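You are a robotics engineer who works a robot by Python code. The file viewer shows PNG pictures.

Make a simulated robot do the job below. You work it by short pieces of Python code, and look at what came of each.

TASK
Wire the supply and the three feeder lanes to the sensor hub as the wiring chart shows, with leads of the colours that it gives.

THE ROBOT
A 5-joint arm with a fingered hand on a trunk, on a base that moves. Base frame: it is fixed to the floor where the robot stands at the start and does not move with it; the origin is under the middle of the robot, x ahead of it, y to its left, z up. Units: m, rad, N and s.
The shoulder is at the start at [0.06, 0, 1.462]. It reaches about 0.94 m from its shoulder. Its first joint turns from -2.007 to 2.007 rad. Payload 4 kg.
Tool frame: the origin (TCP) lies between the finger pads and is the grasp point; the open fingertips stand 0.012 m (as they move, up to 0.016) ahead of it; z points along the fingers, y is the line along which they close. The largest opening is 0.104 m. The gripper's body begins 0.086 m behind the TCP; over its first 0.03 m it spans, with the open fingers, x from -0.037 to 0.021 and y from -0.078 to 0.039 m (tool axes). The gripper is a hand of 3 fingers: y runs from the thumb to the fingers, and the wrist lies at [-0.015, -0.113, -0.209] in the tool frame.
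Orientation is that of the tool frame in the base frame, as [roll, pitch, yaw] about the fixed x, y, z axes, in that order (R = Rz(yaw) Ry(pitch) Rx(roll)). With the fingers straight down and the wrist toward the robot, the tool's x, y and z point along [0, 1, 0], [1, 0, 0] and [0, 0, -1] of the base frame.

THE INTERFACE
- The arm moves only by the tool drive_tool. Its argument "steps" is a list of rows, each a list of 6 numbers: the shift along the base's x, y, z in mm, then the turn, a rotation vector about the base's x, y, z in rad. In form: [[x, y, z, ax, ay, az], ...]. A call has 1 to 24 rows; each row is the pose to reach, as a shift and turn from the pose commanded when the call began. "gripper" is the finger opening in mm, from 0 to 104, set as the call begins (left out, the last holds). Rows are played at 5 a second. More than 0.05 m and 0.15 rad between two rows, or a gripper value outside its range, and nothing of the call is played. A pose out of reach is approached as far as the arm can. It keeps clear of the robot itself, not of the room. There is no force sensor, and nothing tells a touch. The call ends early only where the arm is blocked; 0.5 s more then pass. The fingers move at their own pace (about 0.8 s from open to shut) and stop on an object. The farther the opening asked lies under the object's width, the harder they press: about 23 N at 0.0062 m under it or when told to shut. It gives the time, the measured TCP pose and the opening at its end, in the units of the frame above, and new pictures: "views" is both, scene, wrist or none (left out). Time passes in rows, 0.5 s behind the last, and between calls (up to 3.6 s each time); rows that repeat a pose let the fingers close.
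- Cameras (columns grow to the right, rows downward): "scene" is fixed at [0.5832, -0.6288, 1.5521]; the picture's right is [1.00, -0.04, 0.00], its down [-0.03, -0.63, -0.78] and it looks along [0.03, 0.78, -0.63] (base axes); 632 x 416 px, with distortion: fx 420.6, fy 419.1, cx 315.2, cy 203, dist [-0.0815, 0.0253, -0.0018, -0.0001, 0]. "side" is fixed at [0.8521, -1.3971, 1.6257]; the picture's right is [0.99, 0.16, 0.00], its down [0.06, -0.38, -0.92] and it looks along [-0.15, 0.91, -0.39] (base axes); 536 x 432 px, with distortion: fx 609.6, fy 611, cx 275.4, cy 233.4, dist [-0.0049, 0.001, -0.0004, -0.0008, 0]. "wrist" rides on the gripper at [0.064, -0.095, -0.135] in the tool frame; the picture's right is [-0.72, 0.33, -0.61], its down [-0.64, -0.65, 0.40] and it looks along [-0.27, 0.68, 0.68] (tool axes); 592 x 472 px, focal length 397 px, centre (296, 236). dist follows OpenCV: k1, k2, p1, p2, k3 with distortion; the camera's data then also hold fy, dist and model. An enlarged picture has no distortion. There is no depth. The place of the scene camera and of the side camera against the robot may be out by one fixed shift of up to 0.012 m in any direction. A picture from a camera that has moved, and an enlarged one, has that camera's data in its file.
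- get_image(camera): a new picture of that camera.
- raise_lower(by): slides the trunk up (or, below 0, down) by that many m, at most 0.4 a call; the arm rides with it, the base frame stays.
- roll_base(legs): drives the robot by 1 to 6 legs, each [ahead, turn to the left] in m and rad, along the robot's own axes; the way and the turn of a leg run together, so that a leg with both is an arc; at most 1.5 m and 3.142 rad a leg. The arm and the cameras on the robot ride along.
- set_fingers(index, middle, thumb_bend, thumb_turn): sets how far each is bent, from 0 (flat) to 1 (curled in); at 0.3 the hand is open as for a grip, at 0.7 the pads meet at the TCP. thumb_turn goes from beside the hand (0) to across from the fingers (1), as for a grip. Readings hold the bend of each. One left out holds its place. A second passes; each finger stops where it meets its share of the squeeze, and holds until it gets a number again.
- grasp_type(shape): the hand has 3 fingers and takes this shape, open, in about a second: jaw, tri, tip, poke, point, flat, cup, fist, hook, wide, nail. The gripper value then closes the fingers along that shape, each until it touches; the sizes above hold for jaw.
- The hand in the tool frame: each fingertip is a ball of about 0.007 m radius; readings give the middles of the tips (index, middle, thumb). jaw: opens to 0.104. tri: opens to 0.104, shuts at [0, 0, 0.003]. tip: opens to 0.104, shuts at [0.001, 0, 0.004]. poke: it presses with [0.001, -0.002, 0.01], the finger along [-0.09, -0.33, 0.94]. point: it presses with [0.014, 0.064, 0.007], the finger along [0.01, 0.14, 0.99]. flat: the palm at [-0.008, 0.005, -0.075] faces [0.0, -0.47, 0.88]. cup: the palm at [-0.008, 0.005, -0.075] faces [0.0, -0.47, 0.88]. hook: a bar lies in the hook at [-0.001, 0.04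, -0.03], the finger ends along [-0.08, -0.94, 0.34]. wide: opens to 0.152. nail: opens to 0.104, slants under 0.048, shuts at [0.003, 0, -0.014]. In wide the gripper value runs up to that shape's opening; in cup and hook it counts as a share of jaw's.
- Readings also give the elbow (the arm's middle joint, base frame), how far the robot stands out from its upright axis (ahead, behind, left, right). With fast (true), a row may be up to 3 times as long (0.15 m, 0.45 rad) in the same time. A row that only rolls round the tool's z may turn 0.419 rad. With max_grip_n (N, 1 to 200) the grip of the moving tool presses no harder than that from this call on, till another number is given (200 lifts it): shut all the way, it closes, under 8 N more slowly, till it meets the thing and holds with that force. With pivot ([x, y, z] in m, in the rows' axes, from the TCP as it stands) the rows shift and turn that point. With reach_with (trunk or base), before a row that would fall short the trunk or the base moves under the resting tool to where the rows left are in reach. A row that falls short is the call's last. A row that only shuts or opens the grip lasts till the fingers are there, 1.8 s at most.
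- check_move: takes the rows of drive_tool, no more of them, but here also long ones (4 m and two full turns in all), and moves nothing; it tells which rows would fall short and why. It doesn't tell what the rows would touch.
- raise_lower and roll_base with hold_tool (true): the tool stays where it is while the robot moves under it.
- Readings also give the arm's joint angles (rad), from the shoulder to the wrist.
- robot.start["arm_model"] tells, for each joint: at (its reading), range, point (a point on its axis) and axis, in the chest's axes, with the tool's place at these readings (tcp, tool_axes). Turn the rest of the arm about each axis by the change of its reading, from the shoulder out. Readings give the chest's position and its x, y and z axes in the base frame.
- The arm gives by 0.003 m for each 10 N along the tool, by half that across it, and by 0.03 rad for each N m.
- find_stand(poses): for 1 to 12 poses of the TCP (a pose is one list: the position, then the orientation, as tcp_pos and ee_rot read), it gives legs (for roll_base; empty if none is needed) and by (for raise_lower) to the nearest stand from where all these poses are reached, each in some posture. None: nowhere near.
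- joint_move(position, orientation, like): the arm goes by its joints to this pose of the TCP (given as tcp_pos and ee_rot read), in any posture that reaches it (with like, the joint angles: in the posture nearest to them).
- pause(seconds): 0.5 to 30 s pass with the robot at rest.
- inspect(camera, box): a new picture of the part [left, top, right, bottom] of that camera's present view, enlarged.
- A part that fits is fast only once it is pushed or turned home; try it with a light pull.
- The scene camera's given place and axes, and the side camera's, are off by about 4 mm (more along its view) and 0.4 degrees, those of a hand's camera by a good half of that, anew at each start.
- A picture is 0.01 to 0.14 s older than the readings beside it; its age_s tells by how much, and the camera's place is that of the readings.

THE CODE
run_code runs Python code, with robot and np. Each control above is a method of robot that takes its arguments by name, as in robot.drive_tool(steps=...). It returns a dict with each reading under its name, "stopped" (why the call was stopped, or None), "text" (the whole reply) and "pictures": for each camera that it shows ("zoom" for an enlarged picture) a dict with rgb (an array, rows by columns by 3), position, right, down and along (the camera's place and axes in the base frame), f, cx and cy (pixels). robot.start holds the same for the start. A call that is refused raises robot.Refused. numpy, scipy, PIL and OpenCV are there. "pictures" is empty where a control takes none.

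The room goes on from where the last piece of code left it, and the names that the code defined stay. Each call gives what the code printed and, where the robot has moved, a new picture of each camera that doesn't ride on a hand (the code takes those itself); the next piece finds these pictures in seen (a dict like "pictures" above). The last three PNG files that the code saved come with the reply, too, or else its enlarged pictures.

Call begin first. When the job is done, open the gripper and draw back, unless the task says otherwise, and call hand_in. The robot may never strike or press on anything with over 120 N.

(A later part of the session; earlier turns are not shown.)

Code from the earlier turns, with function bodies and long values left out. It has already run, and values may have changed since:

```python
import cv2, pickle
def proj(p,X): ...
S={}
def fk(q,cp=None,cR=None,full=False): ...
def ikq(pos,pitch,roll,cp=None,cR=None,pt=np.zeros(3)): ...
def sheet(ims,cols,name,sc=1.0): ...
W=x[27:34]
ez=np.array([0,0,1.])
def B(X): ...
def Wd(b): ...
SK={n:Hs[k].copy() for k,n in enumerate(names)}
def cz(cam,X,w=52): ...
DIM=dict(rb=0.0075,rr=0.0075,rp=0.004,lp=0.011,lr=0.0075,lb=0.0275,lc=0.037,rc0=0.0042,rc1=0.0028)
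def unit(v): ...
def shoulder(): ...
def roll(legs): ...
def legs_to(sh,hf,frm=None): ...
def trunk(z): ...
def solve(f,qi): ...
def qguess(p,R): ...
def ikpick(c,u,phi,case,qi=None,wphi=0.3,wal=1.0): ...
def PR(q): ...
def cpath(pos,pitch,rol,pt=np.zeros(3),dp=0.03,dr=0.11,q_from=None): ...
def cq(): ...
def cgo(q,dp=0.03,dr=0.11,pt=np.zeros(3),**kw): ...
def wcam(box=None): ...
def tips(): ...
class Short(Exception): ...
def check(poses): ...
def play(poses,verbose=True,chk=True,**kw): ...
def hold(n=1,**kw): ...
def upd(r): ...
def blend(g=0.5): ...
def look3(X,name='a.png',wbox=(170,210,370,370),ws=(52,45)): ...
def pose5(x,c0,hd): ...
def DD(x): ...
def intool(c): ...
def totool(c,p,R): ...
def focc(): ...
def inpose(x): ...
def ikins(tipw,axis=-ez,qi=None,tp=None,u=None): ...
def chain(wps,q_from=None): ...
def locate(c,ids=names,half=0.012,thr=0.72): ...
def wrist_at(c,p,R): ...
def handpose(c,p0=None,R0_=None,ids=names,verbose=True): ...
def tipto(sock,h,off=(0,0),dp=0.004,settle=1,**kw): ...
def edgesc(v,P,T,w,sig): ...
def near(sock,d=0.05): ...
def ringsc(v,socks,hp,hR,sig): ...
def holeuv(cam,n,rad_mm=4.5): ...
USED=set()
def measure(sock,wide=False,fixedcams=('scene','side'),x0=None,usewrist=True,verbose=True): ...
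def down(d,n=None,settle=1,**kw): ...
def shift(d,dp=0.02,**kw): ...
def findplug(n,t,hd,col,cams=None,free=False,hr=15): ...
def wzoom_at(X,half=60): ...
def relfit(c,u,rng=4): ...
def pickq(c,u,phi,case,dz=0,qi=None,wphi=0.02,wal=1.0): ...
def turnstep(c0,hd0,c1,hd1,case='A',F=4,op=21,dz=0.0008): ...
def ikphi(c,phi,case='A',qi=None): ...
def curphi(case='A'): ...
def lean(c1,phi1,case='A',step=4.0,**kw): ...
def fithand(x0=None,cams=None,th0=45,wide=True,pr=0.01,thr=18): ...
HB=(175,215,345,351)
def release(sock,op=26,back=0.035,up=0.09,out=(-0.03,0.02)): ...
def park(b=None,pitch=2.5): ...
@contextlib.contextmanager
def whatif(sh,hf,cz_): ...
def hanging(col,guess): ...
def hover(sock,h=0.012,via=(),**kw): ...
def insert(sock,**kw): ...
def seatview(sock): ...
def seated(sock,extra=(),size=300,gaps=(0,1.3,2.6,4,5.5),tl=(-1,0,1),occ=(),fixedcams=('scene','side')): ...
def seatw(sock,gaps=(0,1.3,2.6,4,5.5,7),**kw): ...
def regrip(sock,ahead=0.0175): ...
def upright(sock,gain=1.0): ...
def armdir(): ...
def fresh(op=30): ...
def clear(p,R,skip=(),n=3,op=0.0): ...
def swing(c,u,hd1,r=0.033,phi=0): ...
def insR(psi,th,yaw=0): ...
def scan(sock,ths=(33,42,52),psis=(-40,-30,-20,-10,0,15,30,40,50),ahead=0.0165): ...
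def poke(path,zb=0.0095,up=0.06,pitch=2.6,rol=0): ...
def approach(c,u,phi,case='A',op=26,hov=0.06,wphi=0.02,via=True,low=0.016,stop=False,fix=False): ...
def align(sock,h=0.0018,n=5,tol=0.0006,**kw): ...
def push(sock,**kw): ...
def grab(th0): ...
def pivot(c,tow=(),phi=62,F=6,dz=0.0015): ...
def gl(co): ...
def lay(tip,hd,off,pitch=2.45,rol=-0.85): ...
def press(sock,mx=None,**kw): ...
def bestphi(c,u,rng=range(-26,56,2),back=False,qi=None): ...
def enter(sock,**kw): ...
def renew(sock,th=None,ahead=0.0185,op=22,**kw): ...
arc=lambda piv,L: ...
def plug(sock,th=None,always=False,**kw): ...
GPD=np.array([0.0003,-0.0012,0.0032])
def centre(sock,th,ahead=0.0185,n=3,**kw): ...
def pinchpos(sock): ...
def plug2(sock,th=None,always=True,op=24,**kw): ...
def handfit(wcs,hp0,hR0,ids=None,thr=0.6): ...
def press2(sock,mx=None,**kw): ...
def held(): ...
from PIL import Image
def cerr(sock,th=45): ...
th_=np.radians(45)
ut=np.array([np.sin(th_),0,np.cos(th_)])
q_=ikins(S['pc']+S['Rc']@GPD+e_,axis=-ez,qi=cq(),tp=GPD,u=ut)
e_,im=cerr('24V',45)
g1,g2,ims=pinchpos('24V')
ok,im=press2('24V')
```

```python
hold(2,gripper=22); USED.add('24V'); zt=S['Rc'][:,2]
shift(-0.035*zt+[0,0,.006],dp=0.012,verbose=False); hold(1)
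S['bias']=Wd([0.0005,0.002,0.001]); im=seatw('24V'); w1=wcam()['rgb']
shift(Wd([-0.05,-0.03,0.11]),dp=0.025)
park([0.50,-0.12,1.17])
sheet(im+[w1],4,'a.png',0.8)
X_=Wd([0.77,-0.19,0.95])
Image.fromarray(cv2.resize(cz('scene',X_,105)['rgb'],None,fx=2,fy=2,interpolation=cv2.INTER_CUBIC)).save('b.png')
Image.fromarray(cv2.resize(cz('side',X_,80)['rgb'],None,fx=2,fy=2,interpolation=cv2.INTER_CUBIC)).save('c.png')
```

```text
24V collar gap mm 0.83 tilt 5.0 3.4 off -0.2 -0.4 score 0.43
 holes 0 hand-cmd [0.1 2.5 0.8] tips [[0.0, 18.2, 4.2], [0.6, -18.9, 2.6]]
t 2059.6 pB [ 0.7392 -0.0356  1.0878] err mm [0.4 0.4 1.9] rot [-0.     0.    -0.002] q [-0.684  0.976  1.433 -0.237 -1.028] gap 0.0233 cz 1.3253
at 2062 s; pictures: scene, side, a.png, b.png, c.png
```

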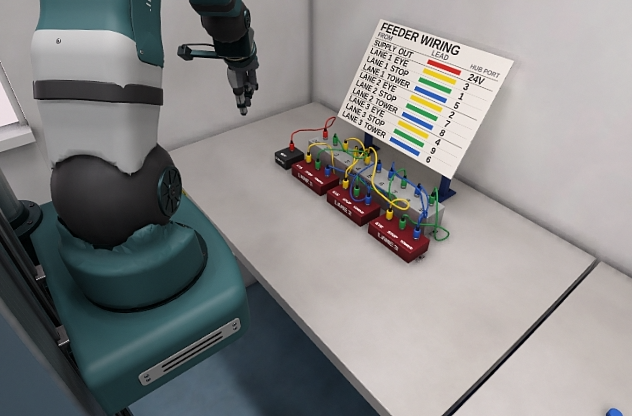

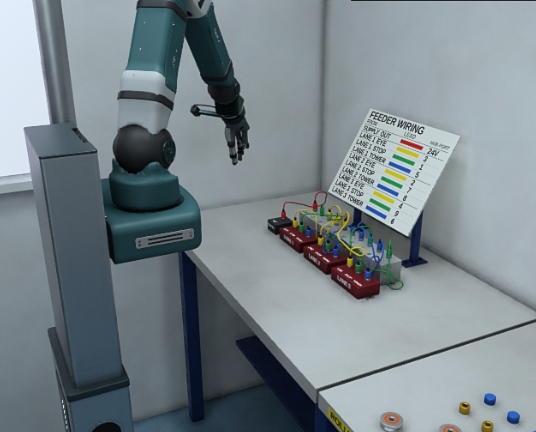

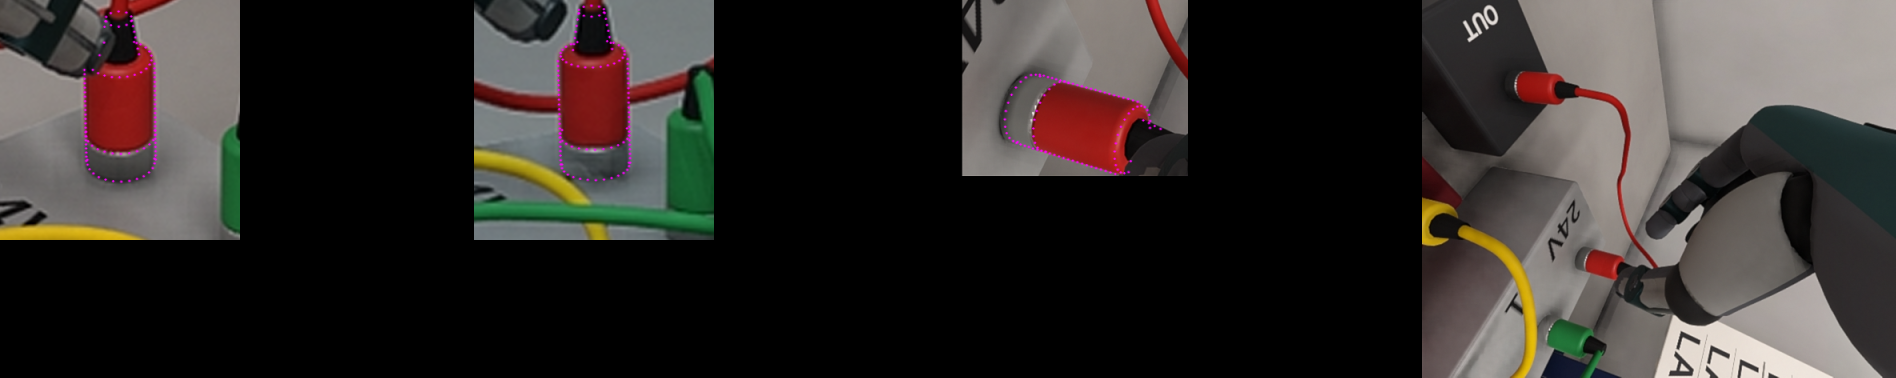

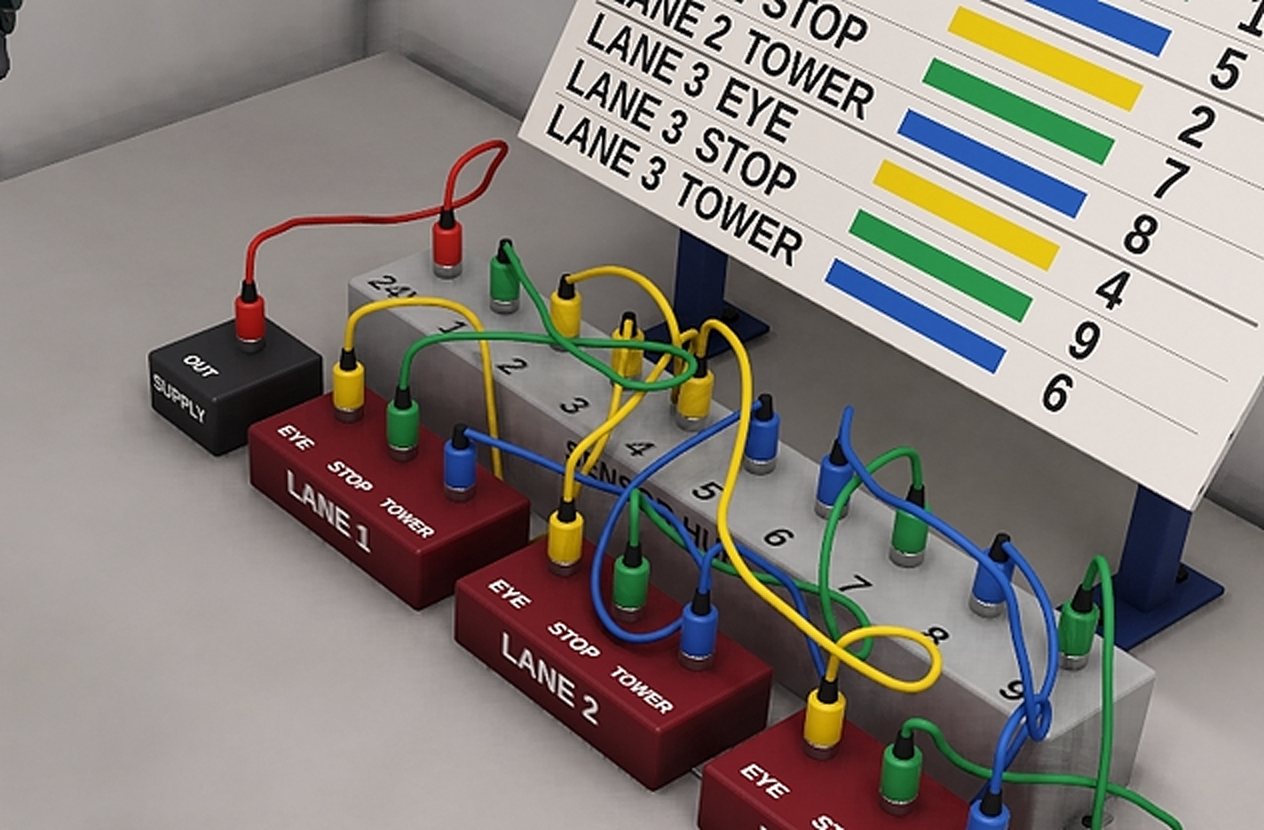

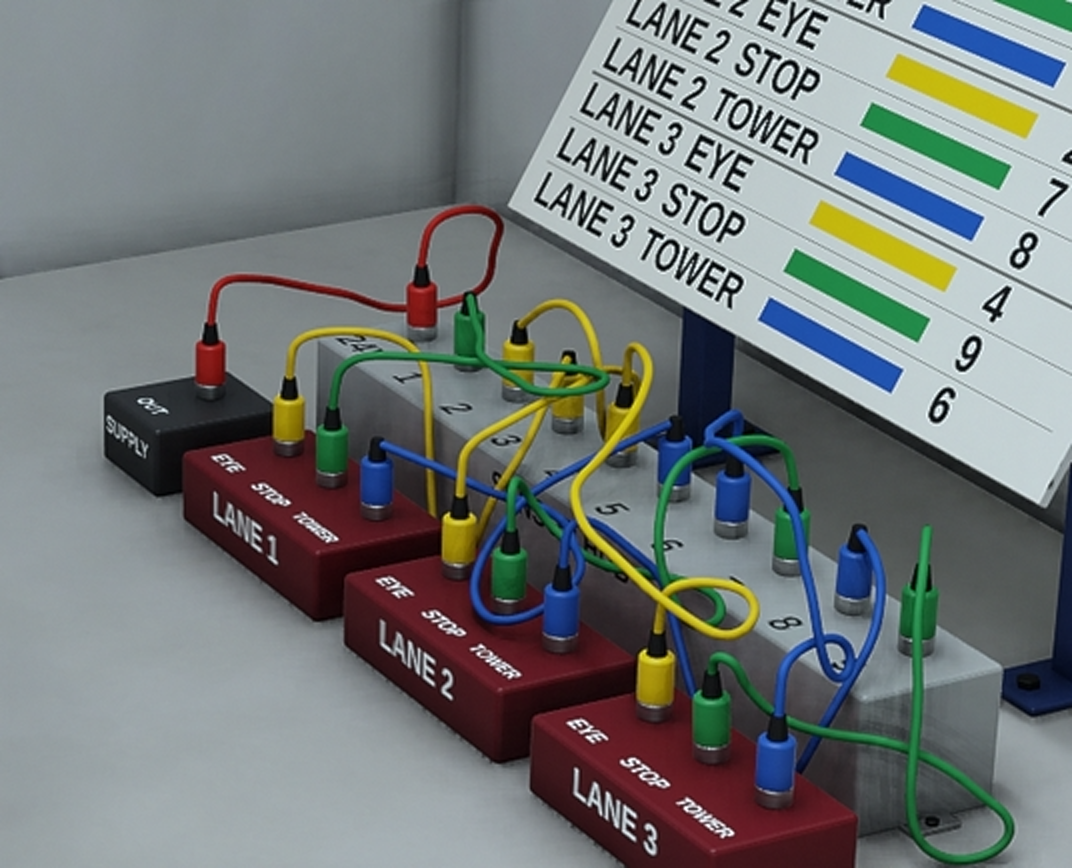

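```python
order=['24V','1','2','3','4','5','6','7','8','9','OUT','1E','1S','1T','2E','2S','2T','3E','3S','3T']
res={}; crops=[]
for s_ in order:
    im=seated(s_,gaps=(0,1.3,2.6,4,5.5),size=230); res[s_]=(S['sgap'],im)
sheet([res[s_][1][0] for s_ in order[:10]]+[res[s_][1][1] for s_ in order[:10]],5,'a.png')
sheet([res[s_][1][0] for s_ in order[10:]]+[res[s_][1][1] for s_ in order[10:]],5,'b.png')
```

```text
24V collar gap mm 0.61 tilt 4.0 2.9 off -0.2 0.1 score 0.49
1 collar gap mm -0.59 tilt -1.2 -2.8 off -0.1 0.0 score 0.43
2 collar gap mm -0.91 tilt -3.9 -5.6 off 0.0 0.1 score 0.34
3 collar gap mm 0.30 tilt 0.5 -1.1 off -0.1 0.1 score 0.34
4 collar gap mm -0.48 tilt -4.5 -2.7 off -0.1 -0.3 score 0.35
5 collar gap mm 0.23 tilt 1.7 0.5 off -0.0 0.2 score 0.40
6 collar gap mm 0.06 tilt 0.9 1.5 off 0.1 0.1 score 0.39
7 collar gap mm -0.40 tilt -1.9 -1.8 off -0.1 -0.1 score 0.40
8 collar gap mm 1.13 tilt 0.5 3.2 off -0.0 -0.2 score 0.36
9 collar gap mm 0.09 tilt -0.5 0.6 off 0.0 -0.0 score 0.41
OUT collar gap mm -0.10 tilt -1.7 -2.7 off -0.0 -0.0 score 0.45
1E collar gap mm 1.36 tilt 2.6 3.7 off 0.1 -0.1 score 0.46
1S collar gap mm 0.26 tilt -0.9 -1.9 off -0.0 -0.0 score 0.38
1T collar gap mm 0.18 tilt -0.8 -1.8 off -0.1 0.1 score 0.37
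2E collar gap mm 1.01 tilt 1.7 2.2 off 0.1 0.2 score 0.43
2S collar gap mm 0.79 tilt 0.8 1.7 off 0.0 0.2 score 0.38
2T collar gap mm 0.62 tilt 1.0 1.4 off 0.1 0.2 score 0.39
3E collar gap mm 0.60 tilt 1.3 0.8 off 0.1 0.2 score 0.47
3S collar gap mm 1.01 tilt 4.4 0.8 off -0.1 0.3 score 0.39
3T collar gap mm 0.48 tilt 1.2 1.1 off 0.2 0.1 score 0.44
at 2062 s; pictures: a.png, b.png
```

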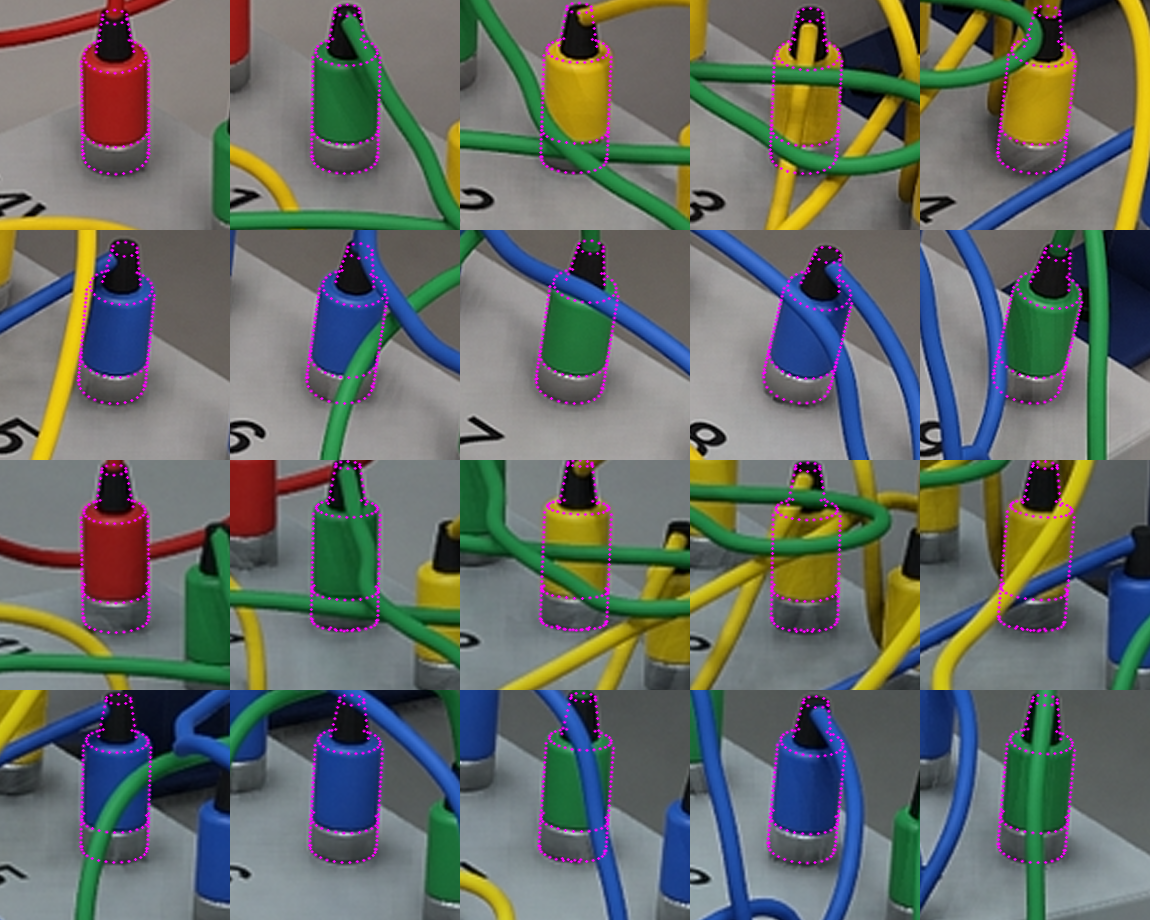

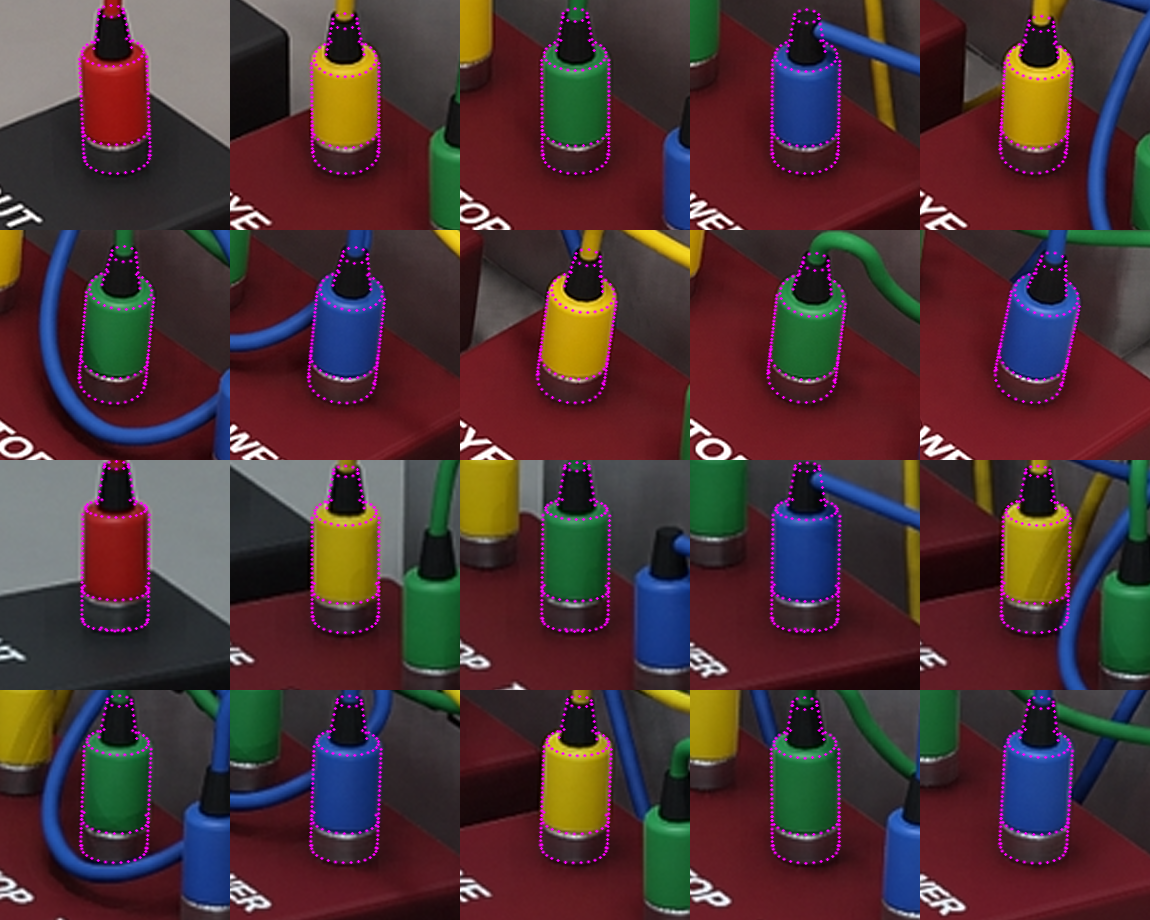

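```python
trunk(1.38)
for t_ in (-0.02,-0.16,-0.30):
    for z_ in (0.905,0.94):
        q_,ok=ikq(Wd([0.62,t_,z_]),2.24,-1.02); p_,R_=fk(q_); cam_=p_+R_@[0.064,-0.095,-0.135]; w_=B(p_+R_@[-0.015,-0.113,-0.209])
        print(t_,z_,ok,np.round(q_,2),'cam',B(cam_),'wr',round(np.hypot(*(w_[:2]-shoulder()[:2])),3),clear(p_,R_,op=0.012))
```

```text
-0.02 0.905 True [-0.82  1.41  1.37 -0.55 -1.02] cam [ 0.4821 -0.1123  0.9668] wr 0.499 [(46, 'itip', 'supply'), (46, 'ttip', 'lane'), (85, 'ttip', '1E')]
-0.02 0.94 True [-0.82  1.32  1.46 -0.54 -1.02] cam [ 0.4821 -0.1123  1.0018] wr 0.499 [(58, 'itip', 'supply'), (60, 'ttip', 'lane'), (86, 'ttip', '1E')]
-0.16 0.905 True [-0.65  1.33  1.72 -0.81 -1.02] cam [ 0.4687 -0.228   0.9668] wr 0.409 [(41, 'itip', 'lane'), (51, 'ttip', 'lane'), (80, 'itip', '1T')]
-0.16 0.94 True [-0.65  1.23  1.8  -0.79 -1.02] cam [ 0.4687 -0.228   1.0018] wr 0.409 [(55, 'itip', 'lane'), (64, 'ttip', 'lane'), (81, 'itip', '1T')]
-0.3 0.905 True [-0.43  1.31  1.93 -1.   -1.02] cam [ 0.4574 -0.3329  0.9668] wr 0.341 [(36, 'itip', 'lane'), (58, 'ttip', 'lane'), (76, 'itip', '2T')]
-0.3 0.94 True [-0.43  1.2   2.02 -0.98 -1.02] cam [ 0.4574 -0.3329  1.0018] wr 0.341 [(51, 'itip', 'lane'), (70, 'ttip', 'lane'), (77, 'itip', '2T')]
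at 2063 s; pictures: scene, side
```

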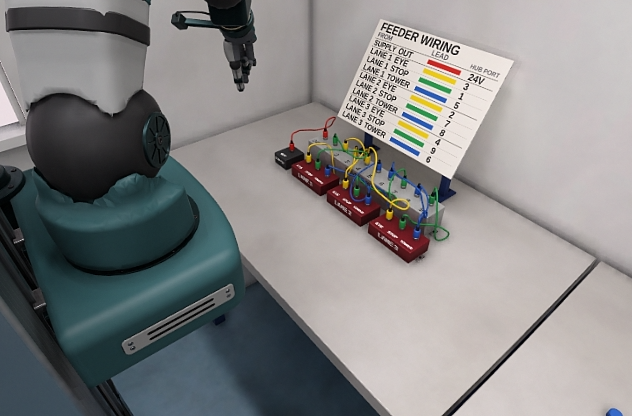

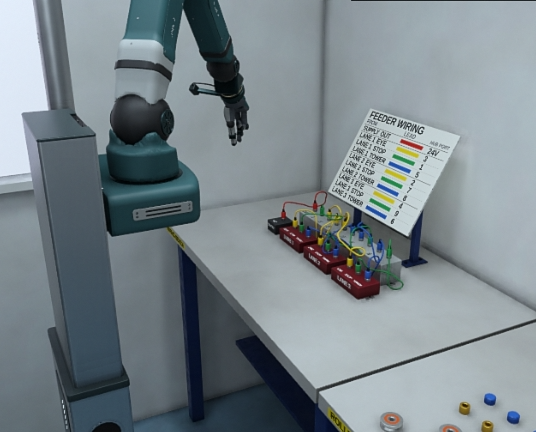

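```python
def lowlook(socks,half=50):
    o=[]
    for s_ in socks:
        X=SK[s_]+[0,0,0.008]; c0=wrist_at(dict(rgb=None,f=397.3*(1+W[6]),cx=296,cy=236),S['p'],S['R']); uv=proj(c0,X)
        if not(20<uv[0]<572 and 20<uv[1]<452): print(s_,'out of view',uv); continue
        c=wrist_at(wzoom_at(X,half),S['p']+Wd([0.001,0.002,0.001]),S['R']); u0=proj(c,X); u1=proj(c,X+0.01*ez); d=u1-u0; k=np.linalg.norm(d)/10
        ang=np.degrees(np.arctan2(d[0],-d[1])); M=cv2.getRotationMatrix2D((float(u0[0]),float(u0[1])),ang,10/k); M[:,2]+=np.array([150,150])-u0
        I=cv2.warpAffine(c['rgb'],M,(300,300),flags=cv2.INTER_CUBIC); I=np.clip(255*(I/255.)**0.7,0,255).astype(np.uint8)
        v=X-0.008*ez-c['position']; el=np.degrees(np.arctan2(-v[2],np.hypot(*v[:2])))
        cv2.putText(I,'%s el %.0f'%(s_,el),(4,18),cv2.FONT_HERSHEY_SIMPLEX,0.6,(255,255,255),2); o.append(I)
    return o
for t_ in (-0.02,-0.16,-0.30):
    q_,ok=ikq(Wd([0.615,t_,0.905]),2.0,-1.0); p_,R_=fk(q_); print(ok,B(p_+R_@[0.064,-0.095,-0.135]),np.hypot(*(B(p_+R_@[-0.015,-0.113,-0.209])[:2]-shoulder()[:2])),clear(p_,R_,op=0.012))
play(chain([((0.58,-0.03,1.04),2.1,-1.0),((0.615,-0.02,0.94),2.0,-1.0,0.02)])); hold(1)
L1=lowlook(['24V','1','2','3']); w1=wcam()['rgb']
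play(chain([((0.615,-0.02,0.905),2.0,-1.0,0.012)])); hold(1)
L1+=lowlook(['OUT','1E','1S','1T']); w2=wcam()['rgb']
sheet(L1,4,'a.png'); sheet([w1,w2],2,'b.png')
```

```text
True [ 0.4702 -0.1194  0.9273] 0.46034868035905396 [(51, 'ttip', 'lane'), (51, 'itip', 'supply'), (90, 'ttip', '1E')]
True [ 0.4556 -0.2338  0.9273] 0.3690546995843177 [(47, 'itip', 'lane'), (55, 'ttip', 'lane'), (85, 'itip', '1T')]
True [ 0.4432 -0.3366  0.9273] 0.30076886250796814 [(41, 'itip', 'lane'), (62, 'ttip', 'lane'), (81, 'itip', '2T')]
t 2067.7 pB [ 0.6135 -0.0188  0.9428] err mm [-1.5  1.2  2.8] rot [ 0.004 -0.006  0.006] q [-0.824  1.393  1.515 -0.913 -1.004] gap 0.0233 cz 1.3793
1 out of view [263.6485 511.2052]
2 out of view [246.2229 592.4536]
3 out of view [223.849  696.7741]
t 2069.0 pB [ 0.6147 -0.0193  0.906 ] err mm [-0.3  0.7  1. ] rot [ 0.004 -0.006  0.006] q [-0.824  1.497  1.412 -0.913 -1.005] gap 0.0233 cz 1.3793
1E out of view [273.6691 460.5943]
1S out of view [253.343  554.7823]
1T out of view [225.4888 683.7936]
at 2069 s; pictures: scene, side, a.png, b.png
```

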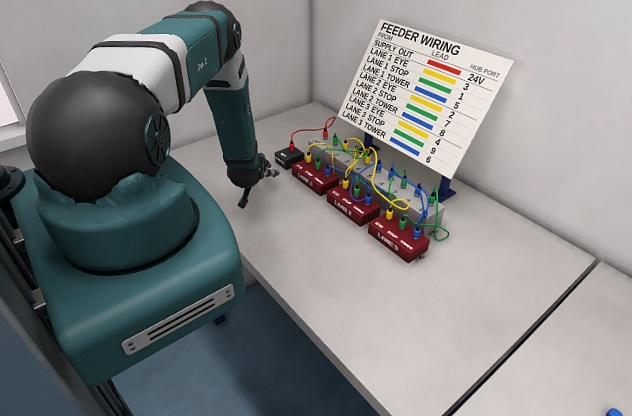

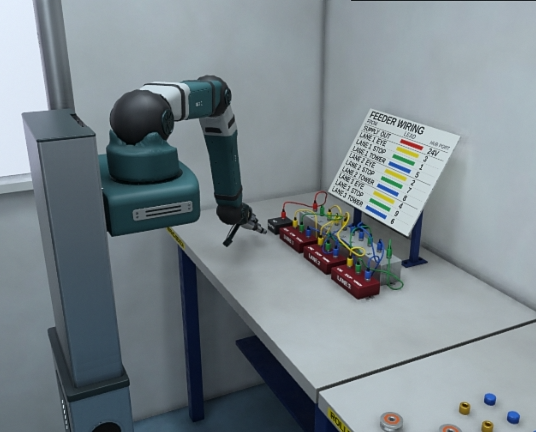

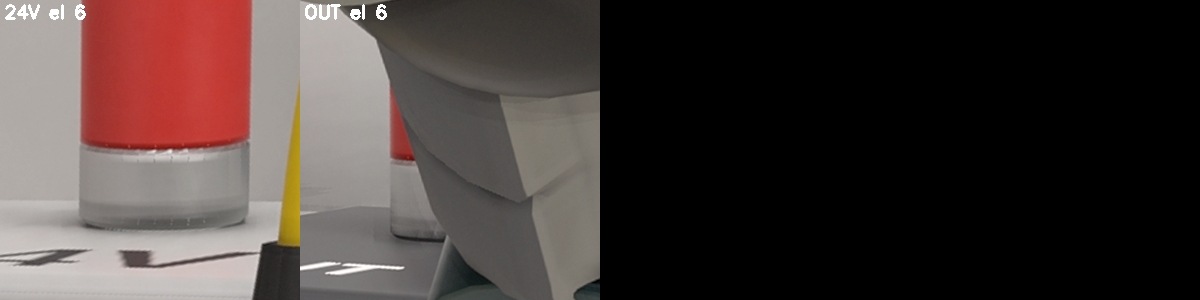

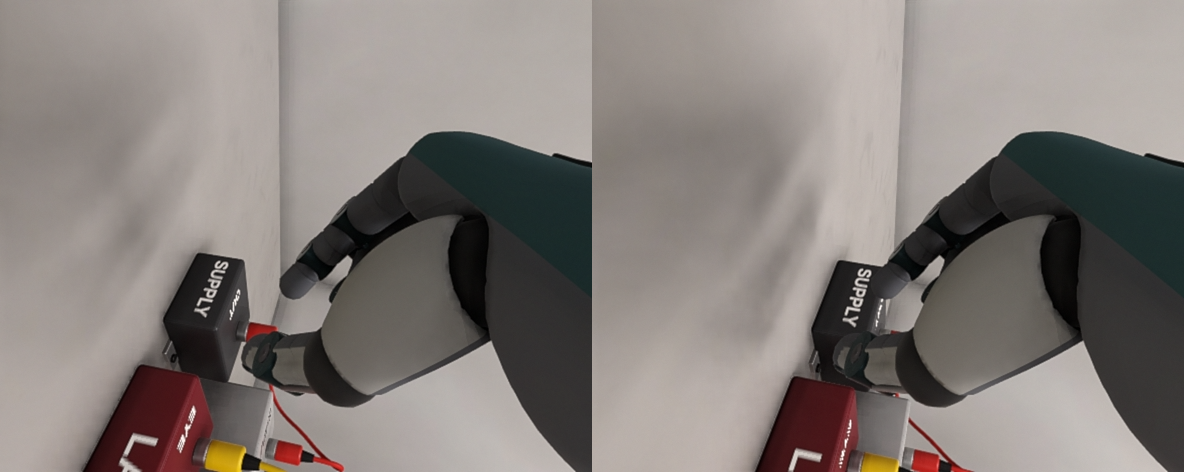

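```python
def visible(s_):
    c0=wrist_at(dict(rgb=None,f=397.3*(1+W[6]),cx=296,cy=236),S['p'],S['R']); uv=proj(c0,SK[s_])
    if not(25<uv[0]<567 and 25<uv[1]<447): return False
    return not(uv[0]>228 and 250<uv[1]<410)
hubs=order[:10]; lanes=order[10:]; VW={s_:[] for s_ in order}
def station(t_,first='low'):
    zs=[(0.905,lanes),(0.94,hubs)]
    for z_,ss in (zs if first=='low' else zs[::-1]):
        play(chain([((0.615,t_,z_),2.0,-1.0,0.02)]),verbose=False); hold(1)
        ss=[s_ for s_ in ss if visible(s_)]
        for s_,I in zip(ss,lowlook(ss)): VW[s_].append(I)
        print(t_,z_,ss)
station(-0.12,'low'); station(-0.21,'high'); station(-0.29,'low')
sheet([I for s_ in lanes for I in VW[s_]],6,'a.png',0.8); sheet([I for s_ in hubs for I in VW[s_]],6,'b.png',0.8)
```

```text
-0.12 0.905 ['OUT', '1T']
-0.12 0.94 []
-0.21 0.94 ['24V', '1', '5']
-0.21 0.905 ['OUT', '1E', '1S', '2S']
-0.29 0.905 ['1E', '1S', '1T', '2E']
-0.29 0.94 ['24V', '1', '2', '3']
at 2079 s; pictures: scene, side, a.png, b.png
```

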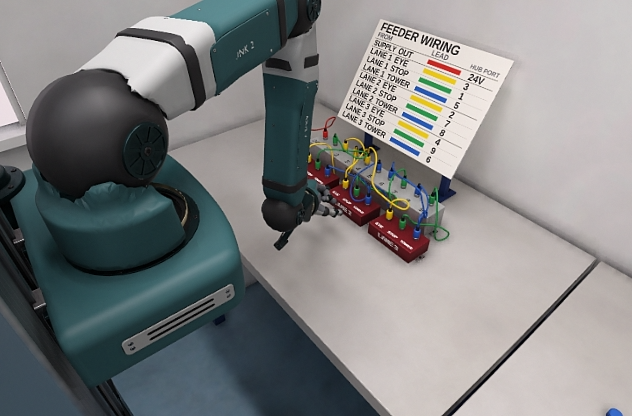

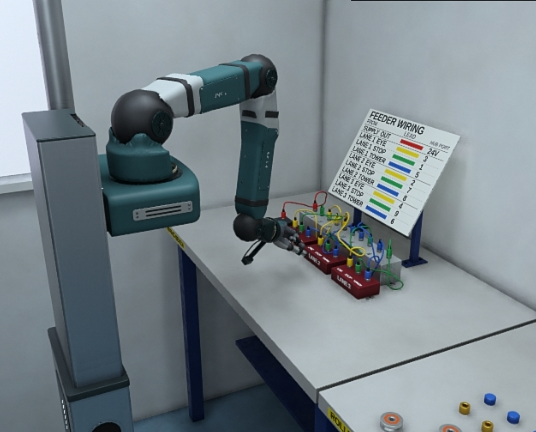

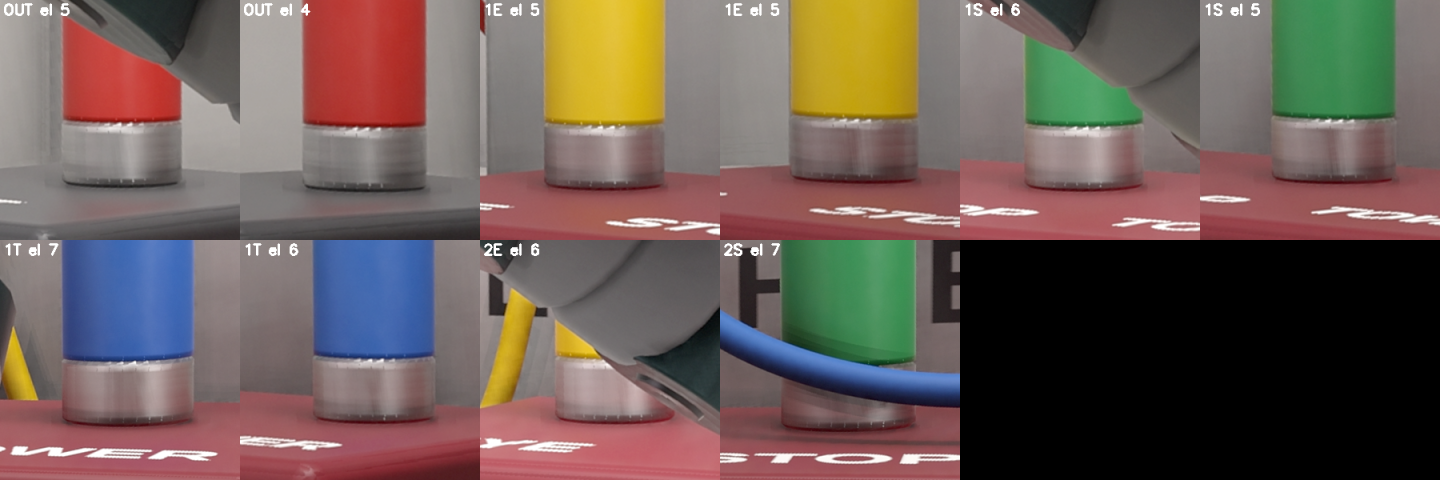

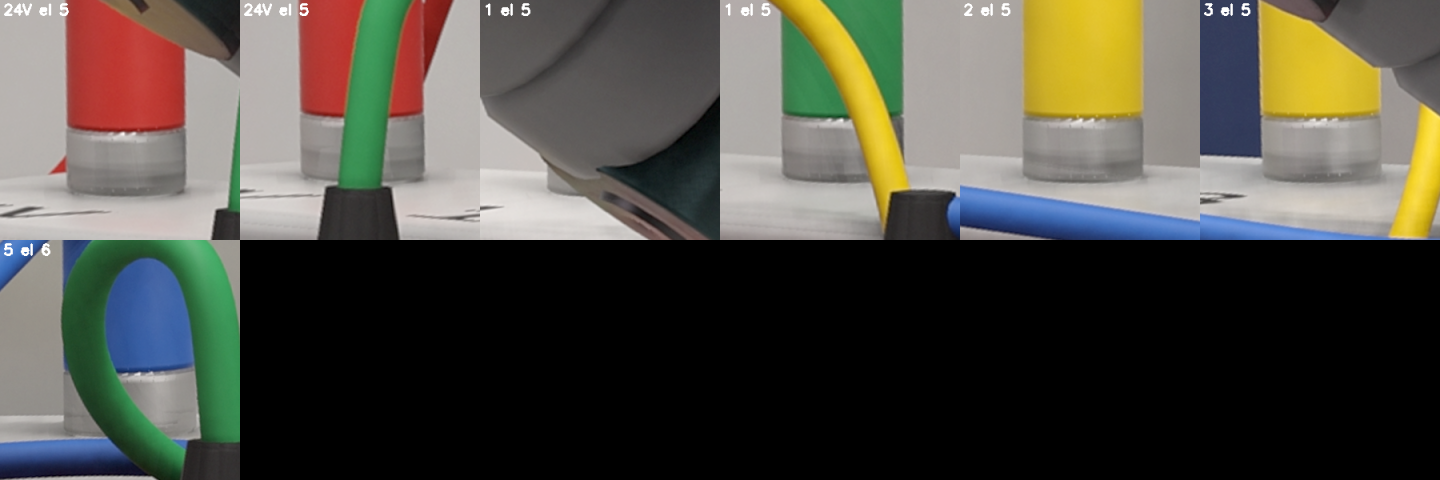

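```python
shift([0,0,0.07],dp=0.02,verbose=False)
roll([[-0.10,0]])
VW={s_:[] for s_ in order}
hubs=['4','5','6','7','8','9']; lanes=['2E','2S','2T','3E','3S','3T']
for t_ in (-0.36,-0.43,-0.51):
    q_,ok=ikq(Wd([0.615,t_,0.905]),2.0,-1.0); p_,R_=fk(q_); print(ok,B(p_+R_@[0.064,-0.095,-0.135]),np.hypot(*(B(p_+R_@[-0.015,-0.113,-0.209])[:2]-shoulder()[:2])),clear(p_,R_,op=0.012))
station(-0.36,'high'); station(-0.43,'low'); station(-0.51,'high')
sheet([I for s_ in lanes for I in VW[s_]],6,'a.png',0.8); sheet([I for s_ in hubs for I in VW[s_]],6,'b.png',0.8)
```

```text
base [-0.0089 -0.4921] hd 0.4 shoulder [ 0.0539 -0.4917  1.3809]
True [ 0.4395 -0.3677  0.9273] 0.3755896742636597 [(38, 'itip', 'lane'), (44, 'itip', 'lane'), (80, 'itip', '3E')]
True [ 0.4399 -0.4166  0.9273] 0.3637158364575938 [(36, 'itip', 'lane'), (74, 'itip', '3S'), (80, 'ipip', 'lane')]
True [ 0.4435 -0.4719  0.9274] 0.36063141374392566 [(37, 'idip', 'lane'), (75, 'ipip', '3T'), (91, 'ipip', '3S')]
-0.36 0.94 ['4', '5', '6']
-0.36 0.905 ['2E', '2S', '2T']
-0.43 0.905 ['2S', '2T', '3E']
-0.43 0.94 ['4', '5', '6', '7', '8']
-0.51 0.94 ['7', '8', '9']
-0.51 0.905 ['3E', '3S', '3T']
at 2091 s; pictures: scene, side, a.png, b.png
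```

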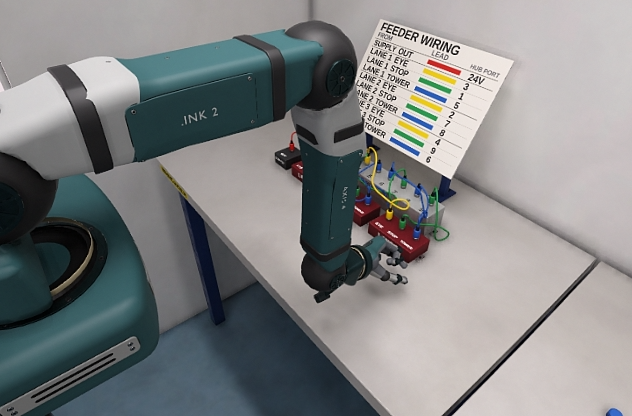

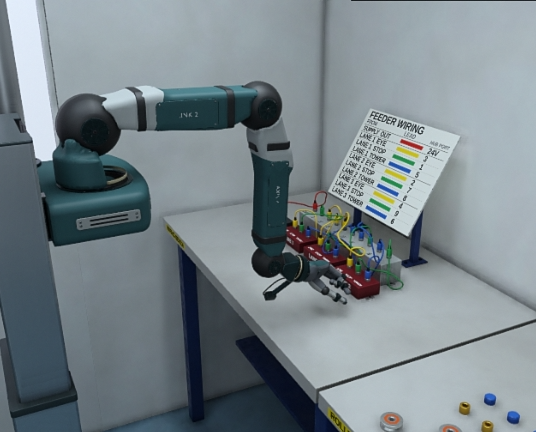

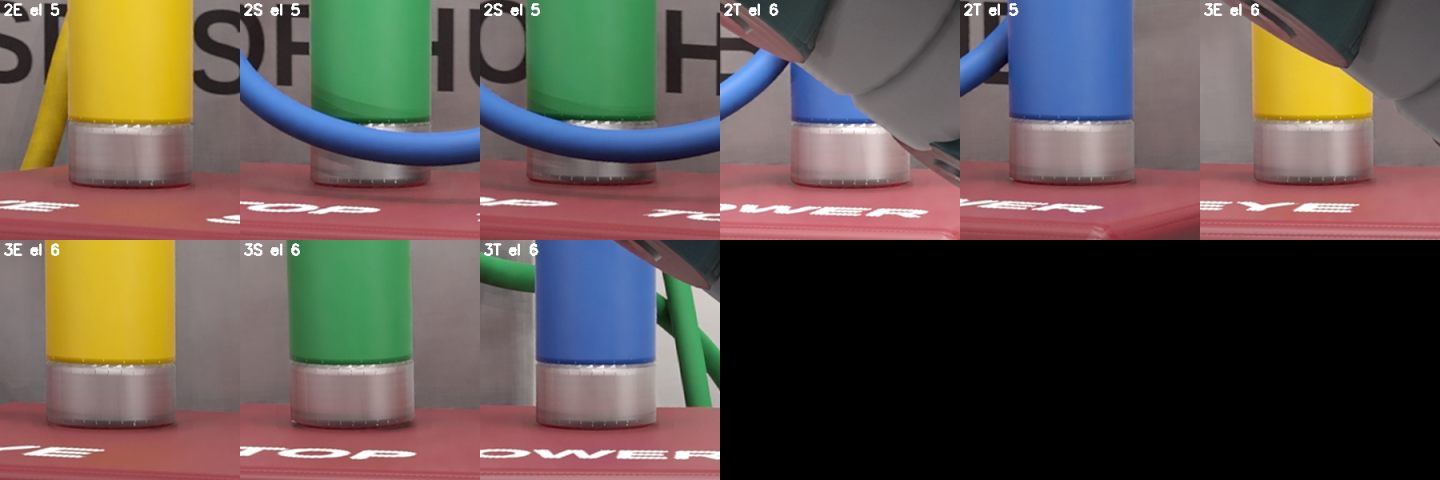

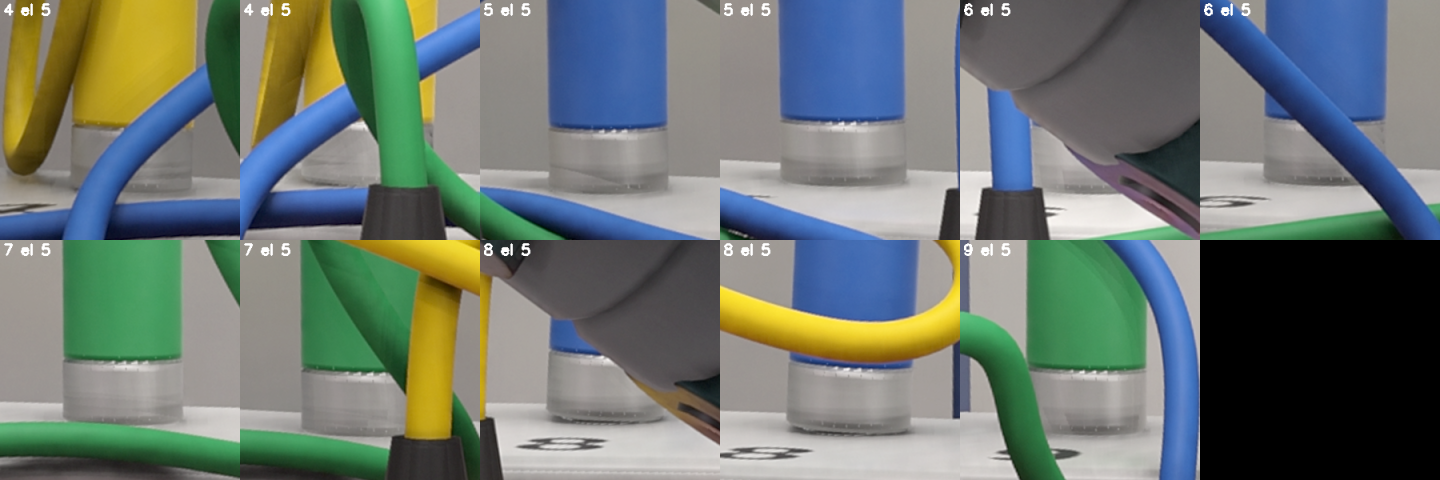

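```python
Image.fromarray(np.hstack([cv2.resize(I,None,fx=2,fy=2,interpolation=cv2.INTER_CUBIC) for I in VW['8']+VW['9']])).save('a.png')
play(chain([((0.615,-0.49,0.93),2.0,-1.0,0.02)]),verbose=False); hold(1)
L1=lowlook(['7','8','9'])
play(chain([((0.63,-0.55,0.93),2.0,-1.0,0.02)]),verbose=False); hold(1)
L1+=lowlook(['7','8','9'])
sheet(L1,3,'b.png',1.5)
X_=SK['8']+[0,0,0.03]
sheet([cz('scene',X_,50)['rgb'],cz('side',X_,42)['rgb']],2,'c.png')
```

```text
7 out of view [363.4941 -10.4675]
at 2094 s; pictures: scene, side, a.png, b.png, c.png
```

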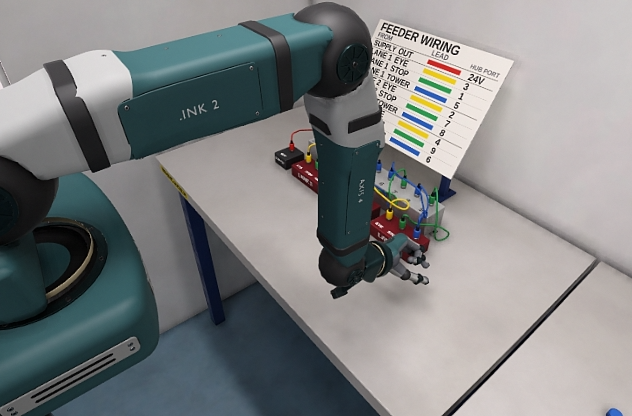

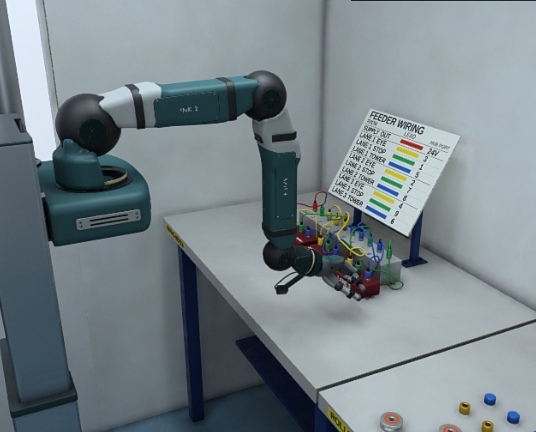

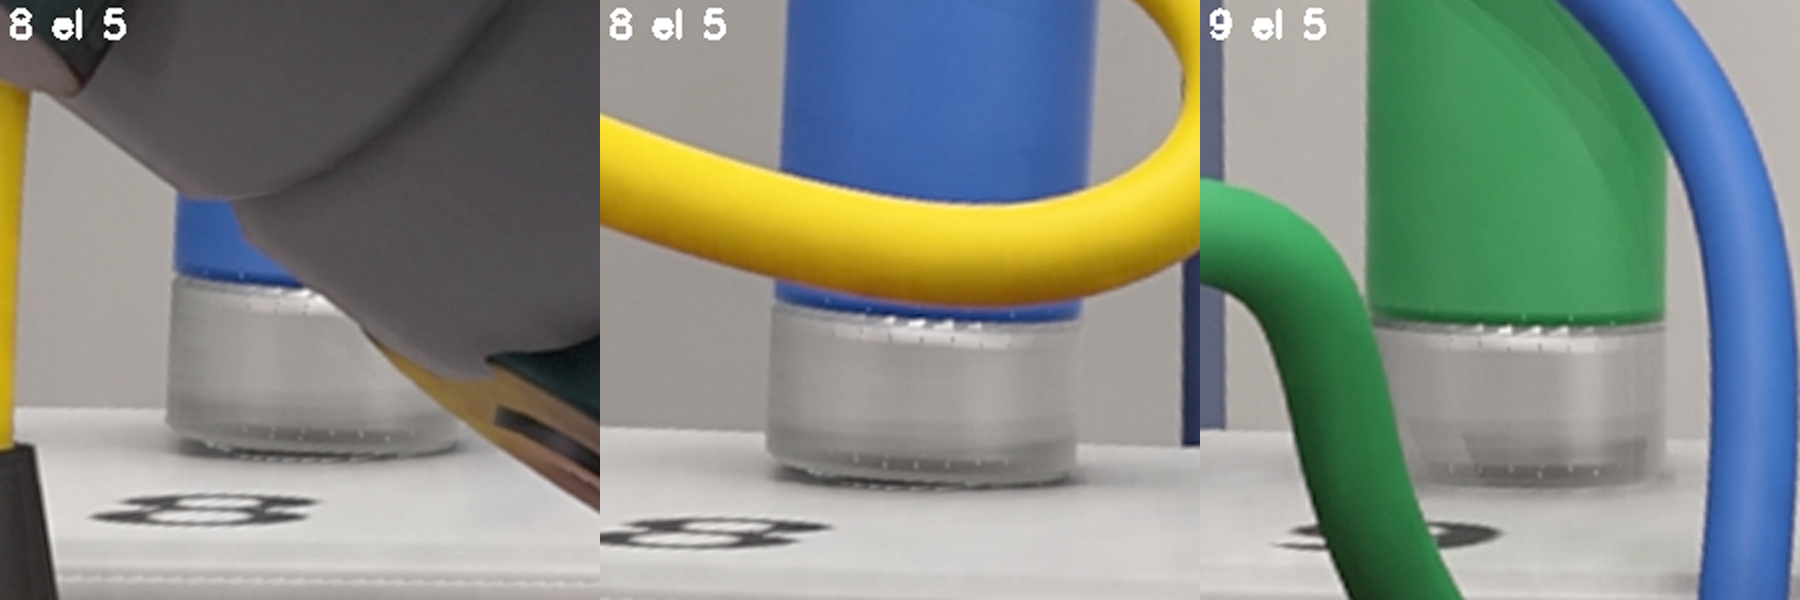

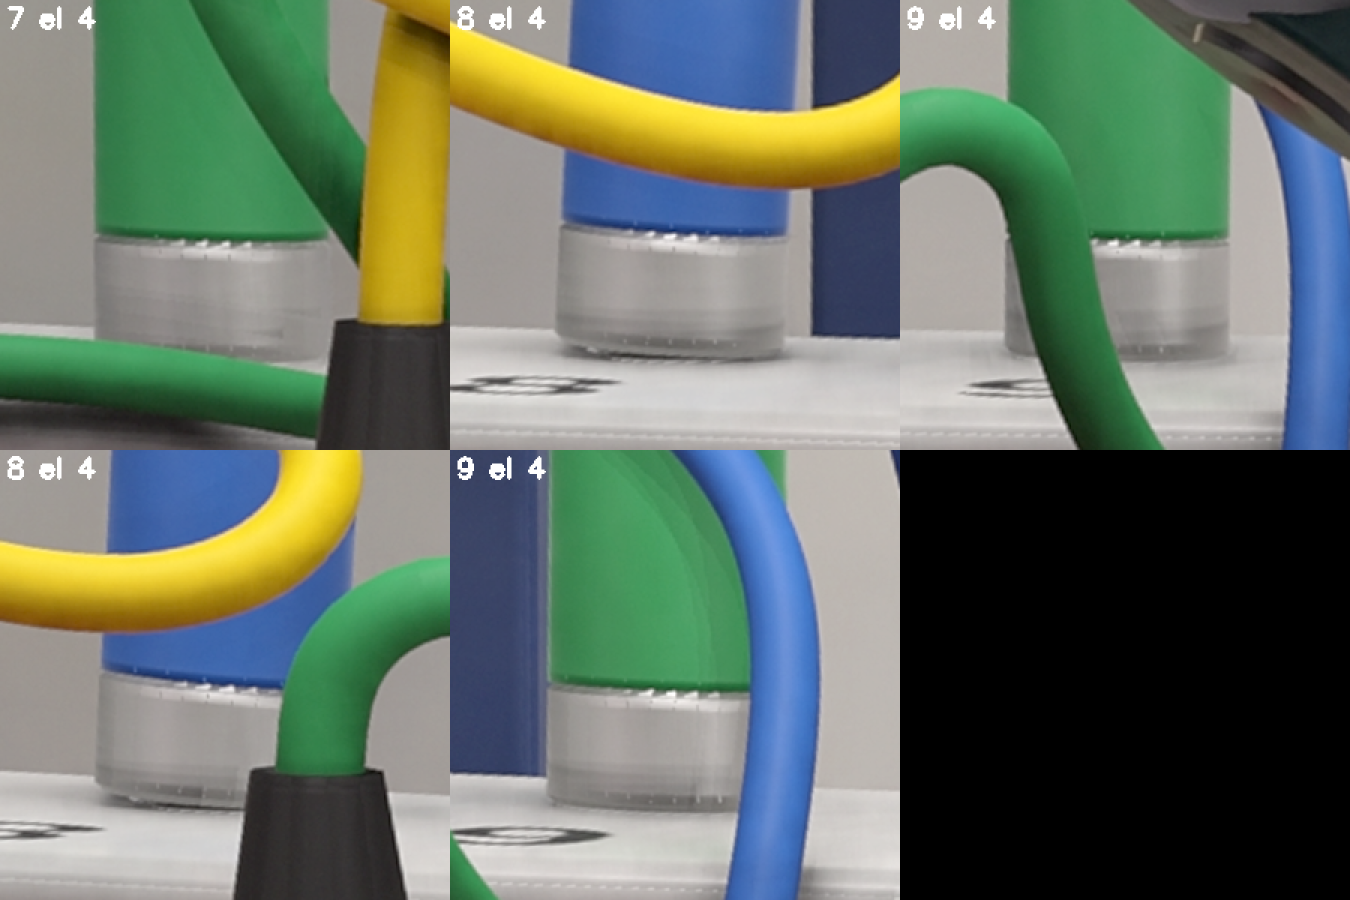

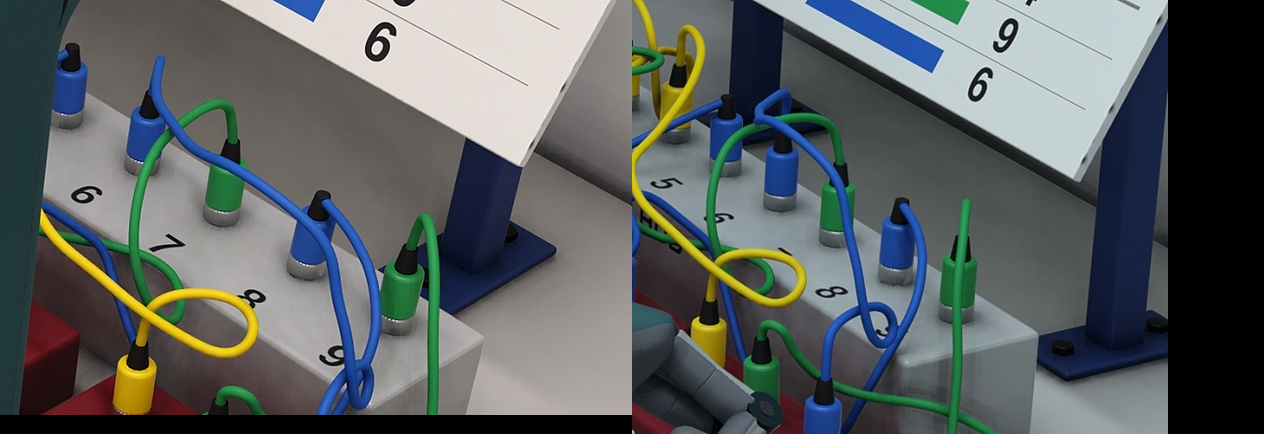

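```python
play(chain([((0.60,-0.50,1.06),2.2,-0.8,0.025),((0.62,-0.40,1.13),2.5,0.0,0.03)]),verbose=False)
upd(robot.grasp_type(shape='poke')); print(tips(),DIM)
uf=unit([-0.09,-0.33,0.94]); ballc=np.array([0.001,-0.002,0.01])-0.007*uf; print(ballc)
for dz_ in (0.12,0.05,0.03):
    q_=ikins(SK['8']+[0,0,dz_],qi=cq(),tp=ballc,u=uf); p_,R_=fk(q_); print(np.round(q_,2),PR(q_),'cam',B(p_+R_@[0.064,-0.095,-0.135]),clear(p_,R_,skip=('8',)))
# corners of the poke hand's box against the chart
import itertools
Cn=np.array([B(p_+R_@np.array(c)) for c in itertools.product((-0.028,0.023),(0.041,),(-0.129,-0.06,-0.02))]); print(Cn, (Cn-[0.873,0,0.98])@unit([-0.264,0,0.136]))
Image.fromarray(wcam()['rgb']).save('a.png')
```

```text
[[ 0.0022  0.003   0.0038]
 [-0.009  -0.0043 -0.0415]
 [ 0.0103  0.0006 -0.0388]] {'rb': 0.0075, 'rr': 0.0075, 'rp': 0.004, 'lp': 0.0114, 'lr': 0.0076, 'lb': 0.0274, 'lc': 0.037, 'rc0': 0.0042, 'rc1': 0.0028}
[0.0016 0.0003 0.0034]
[-0.13  1.26  1.17 -0.27  0.11] (np.float64(2.1554726508784277), np.float64(0.10785522944460094)) cam [ 0.6773 -0.3234  1.1505] [(64, 'itip', 'chart'), (81, 'ttip', '9'), (83, 'ttip', '7')]
[-0.13  1.44  1.02 -0.3   0.11] (np.float64(2.1554726484281366), np.float64(0.10785522905524654)) cam [ 0.6773 -0.3234  1.0805] [(32, 'idip', 'chart'), (34, 'ttip', '9'), (38, 'ttip', '7')]
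[-0.13  1.5   0.96 -0.3   0.11] (np.float64(2.1554726477280695), np.float64(0.10785522894400588)) cam [ 0.6773 -0.3234  1.0605] [(19, 'ttip', 'hub'), (25, 'ipip', 'chart'), (30, 'mdip', '9')]
[[ 0.8146 -0.4082  1.0914]
 [ 0.8369 -0.4006  1.0266]
 [ 0.8499 -0.3962  0.989 ]
 [ 0.8107 -0.3576  1.096 ]
 [ 0.833  -0.35    1.0311]
 [ 0.8459 -0.3456  0.9936]] [0.103  0.0534 0.0247 0.1085 0.059  0.0303]
at 2099 s; pictures: scene, side, a.png
```

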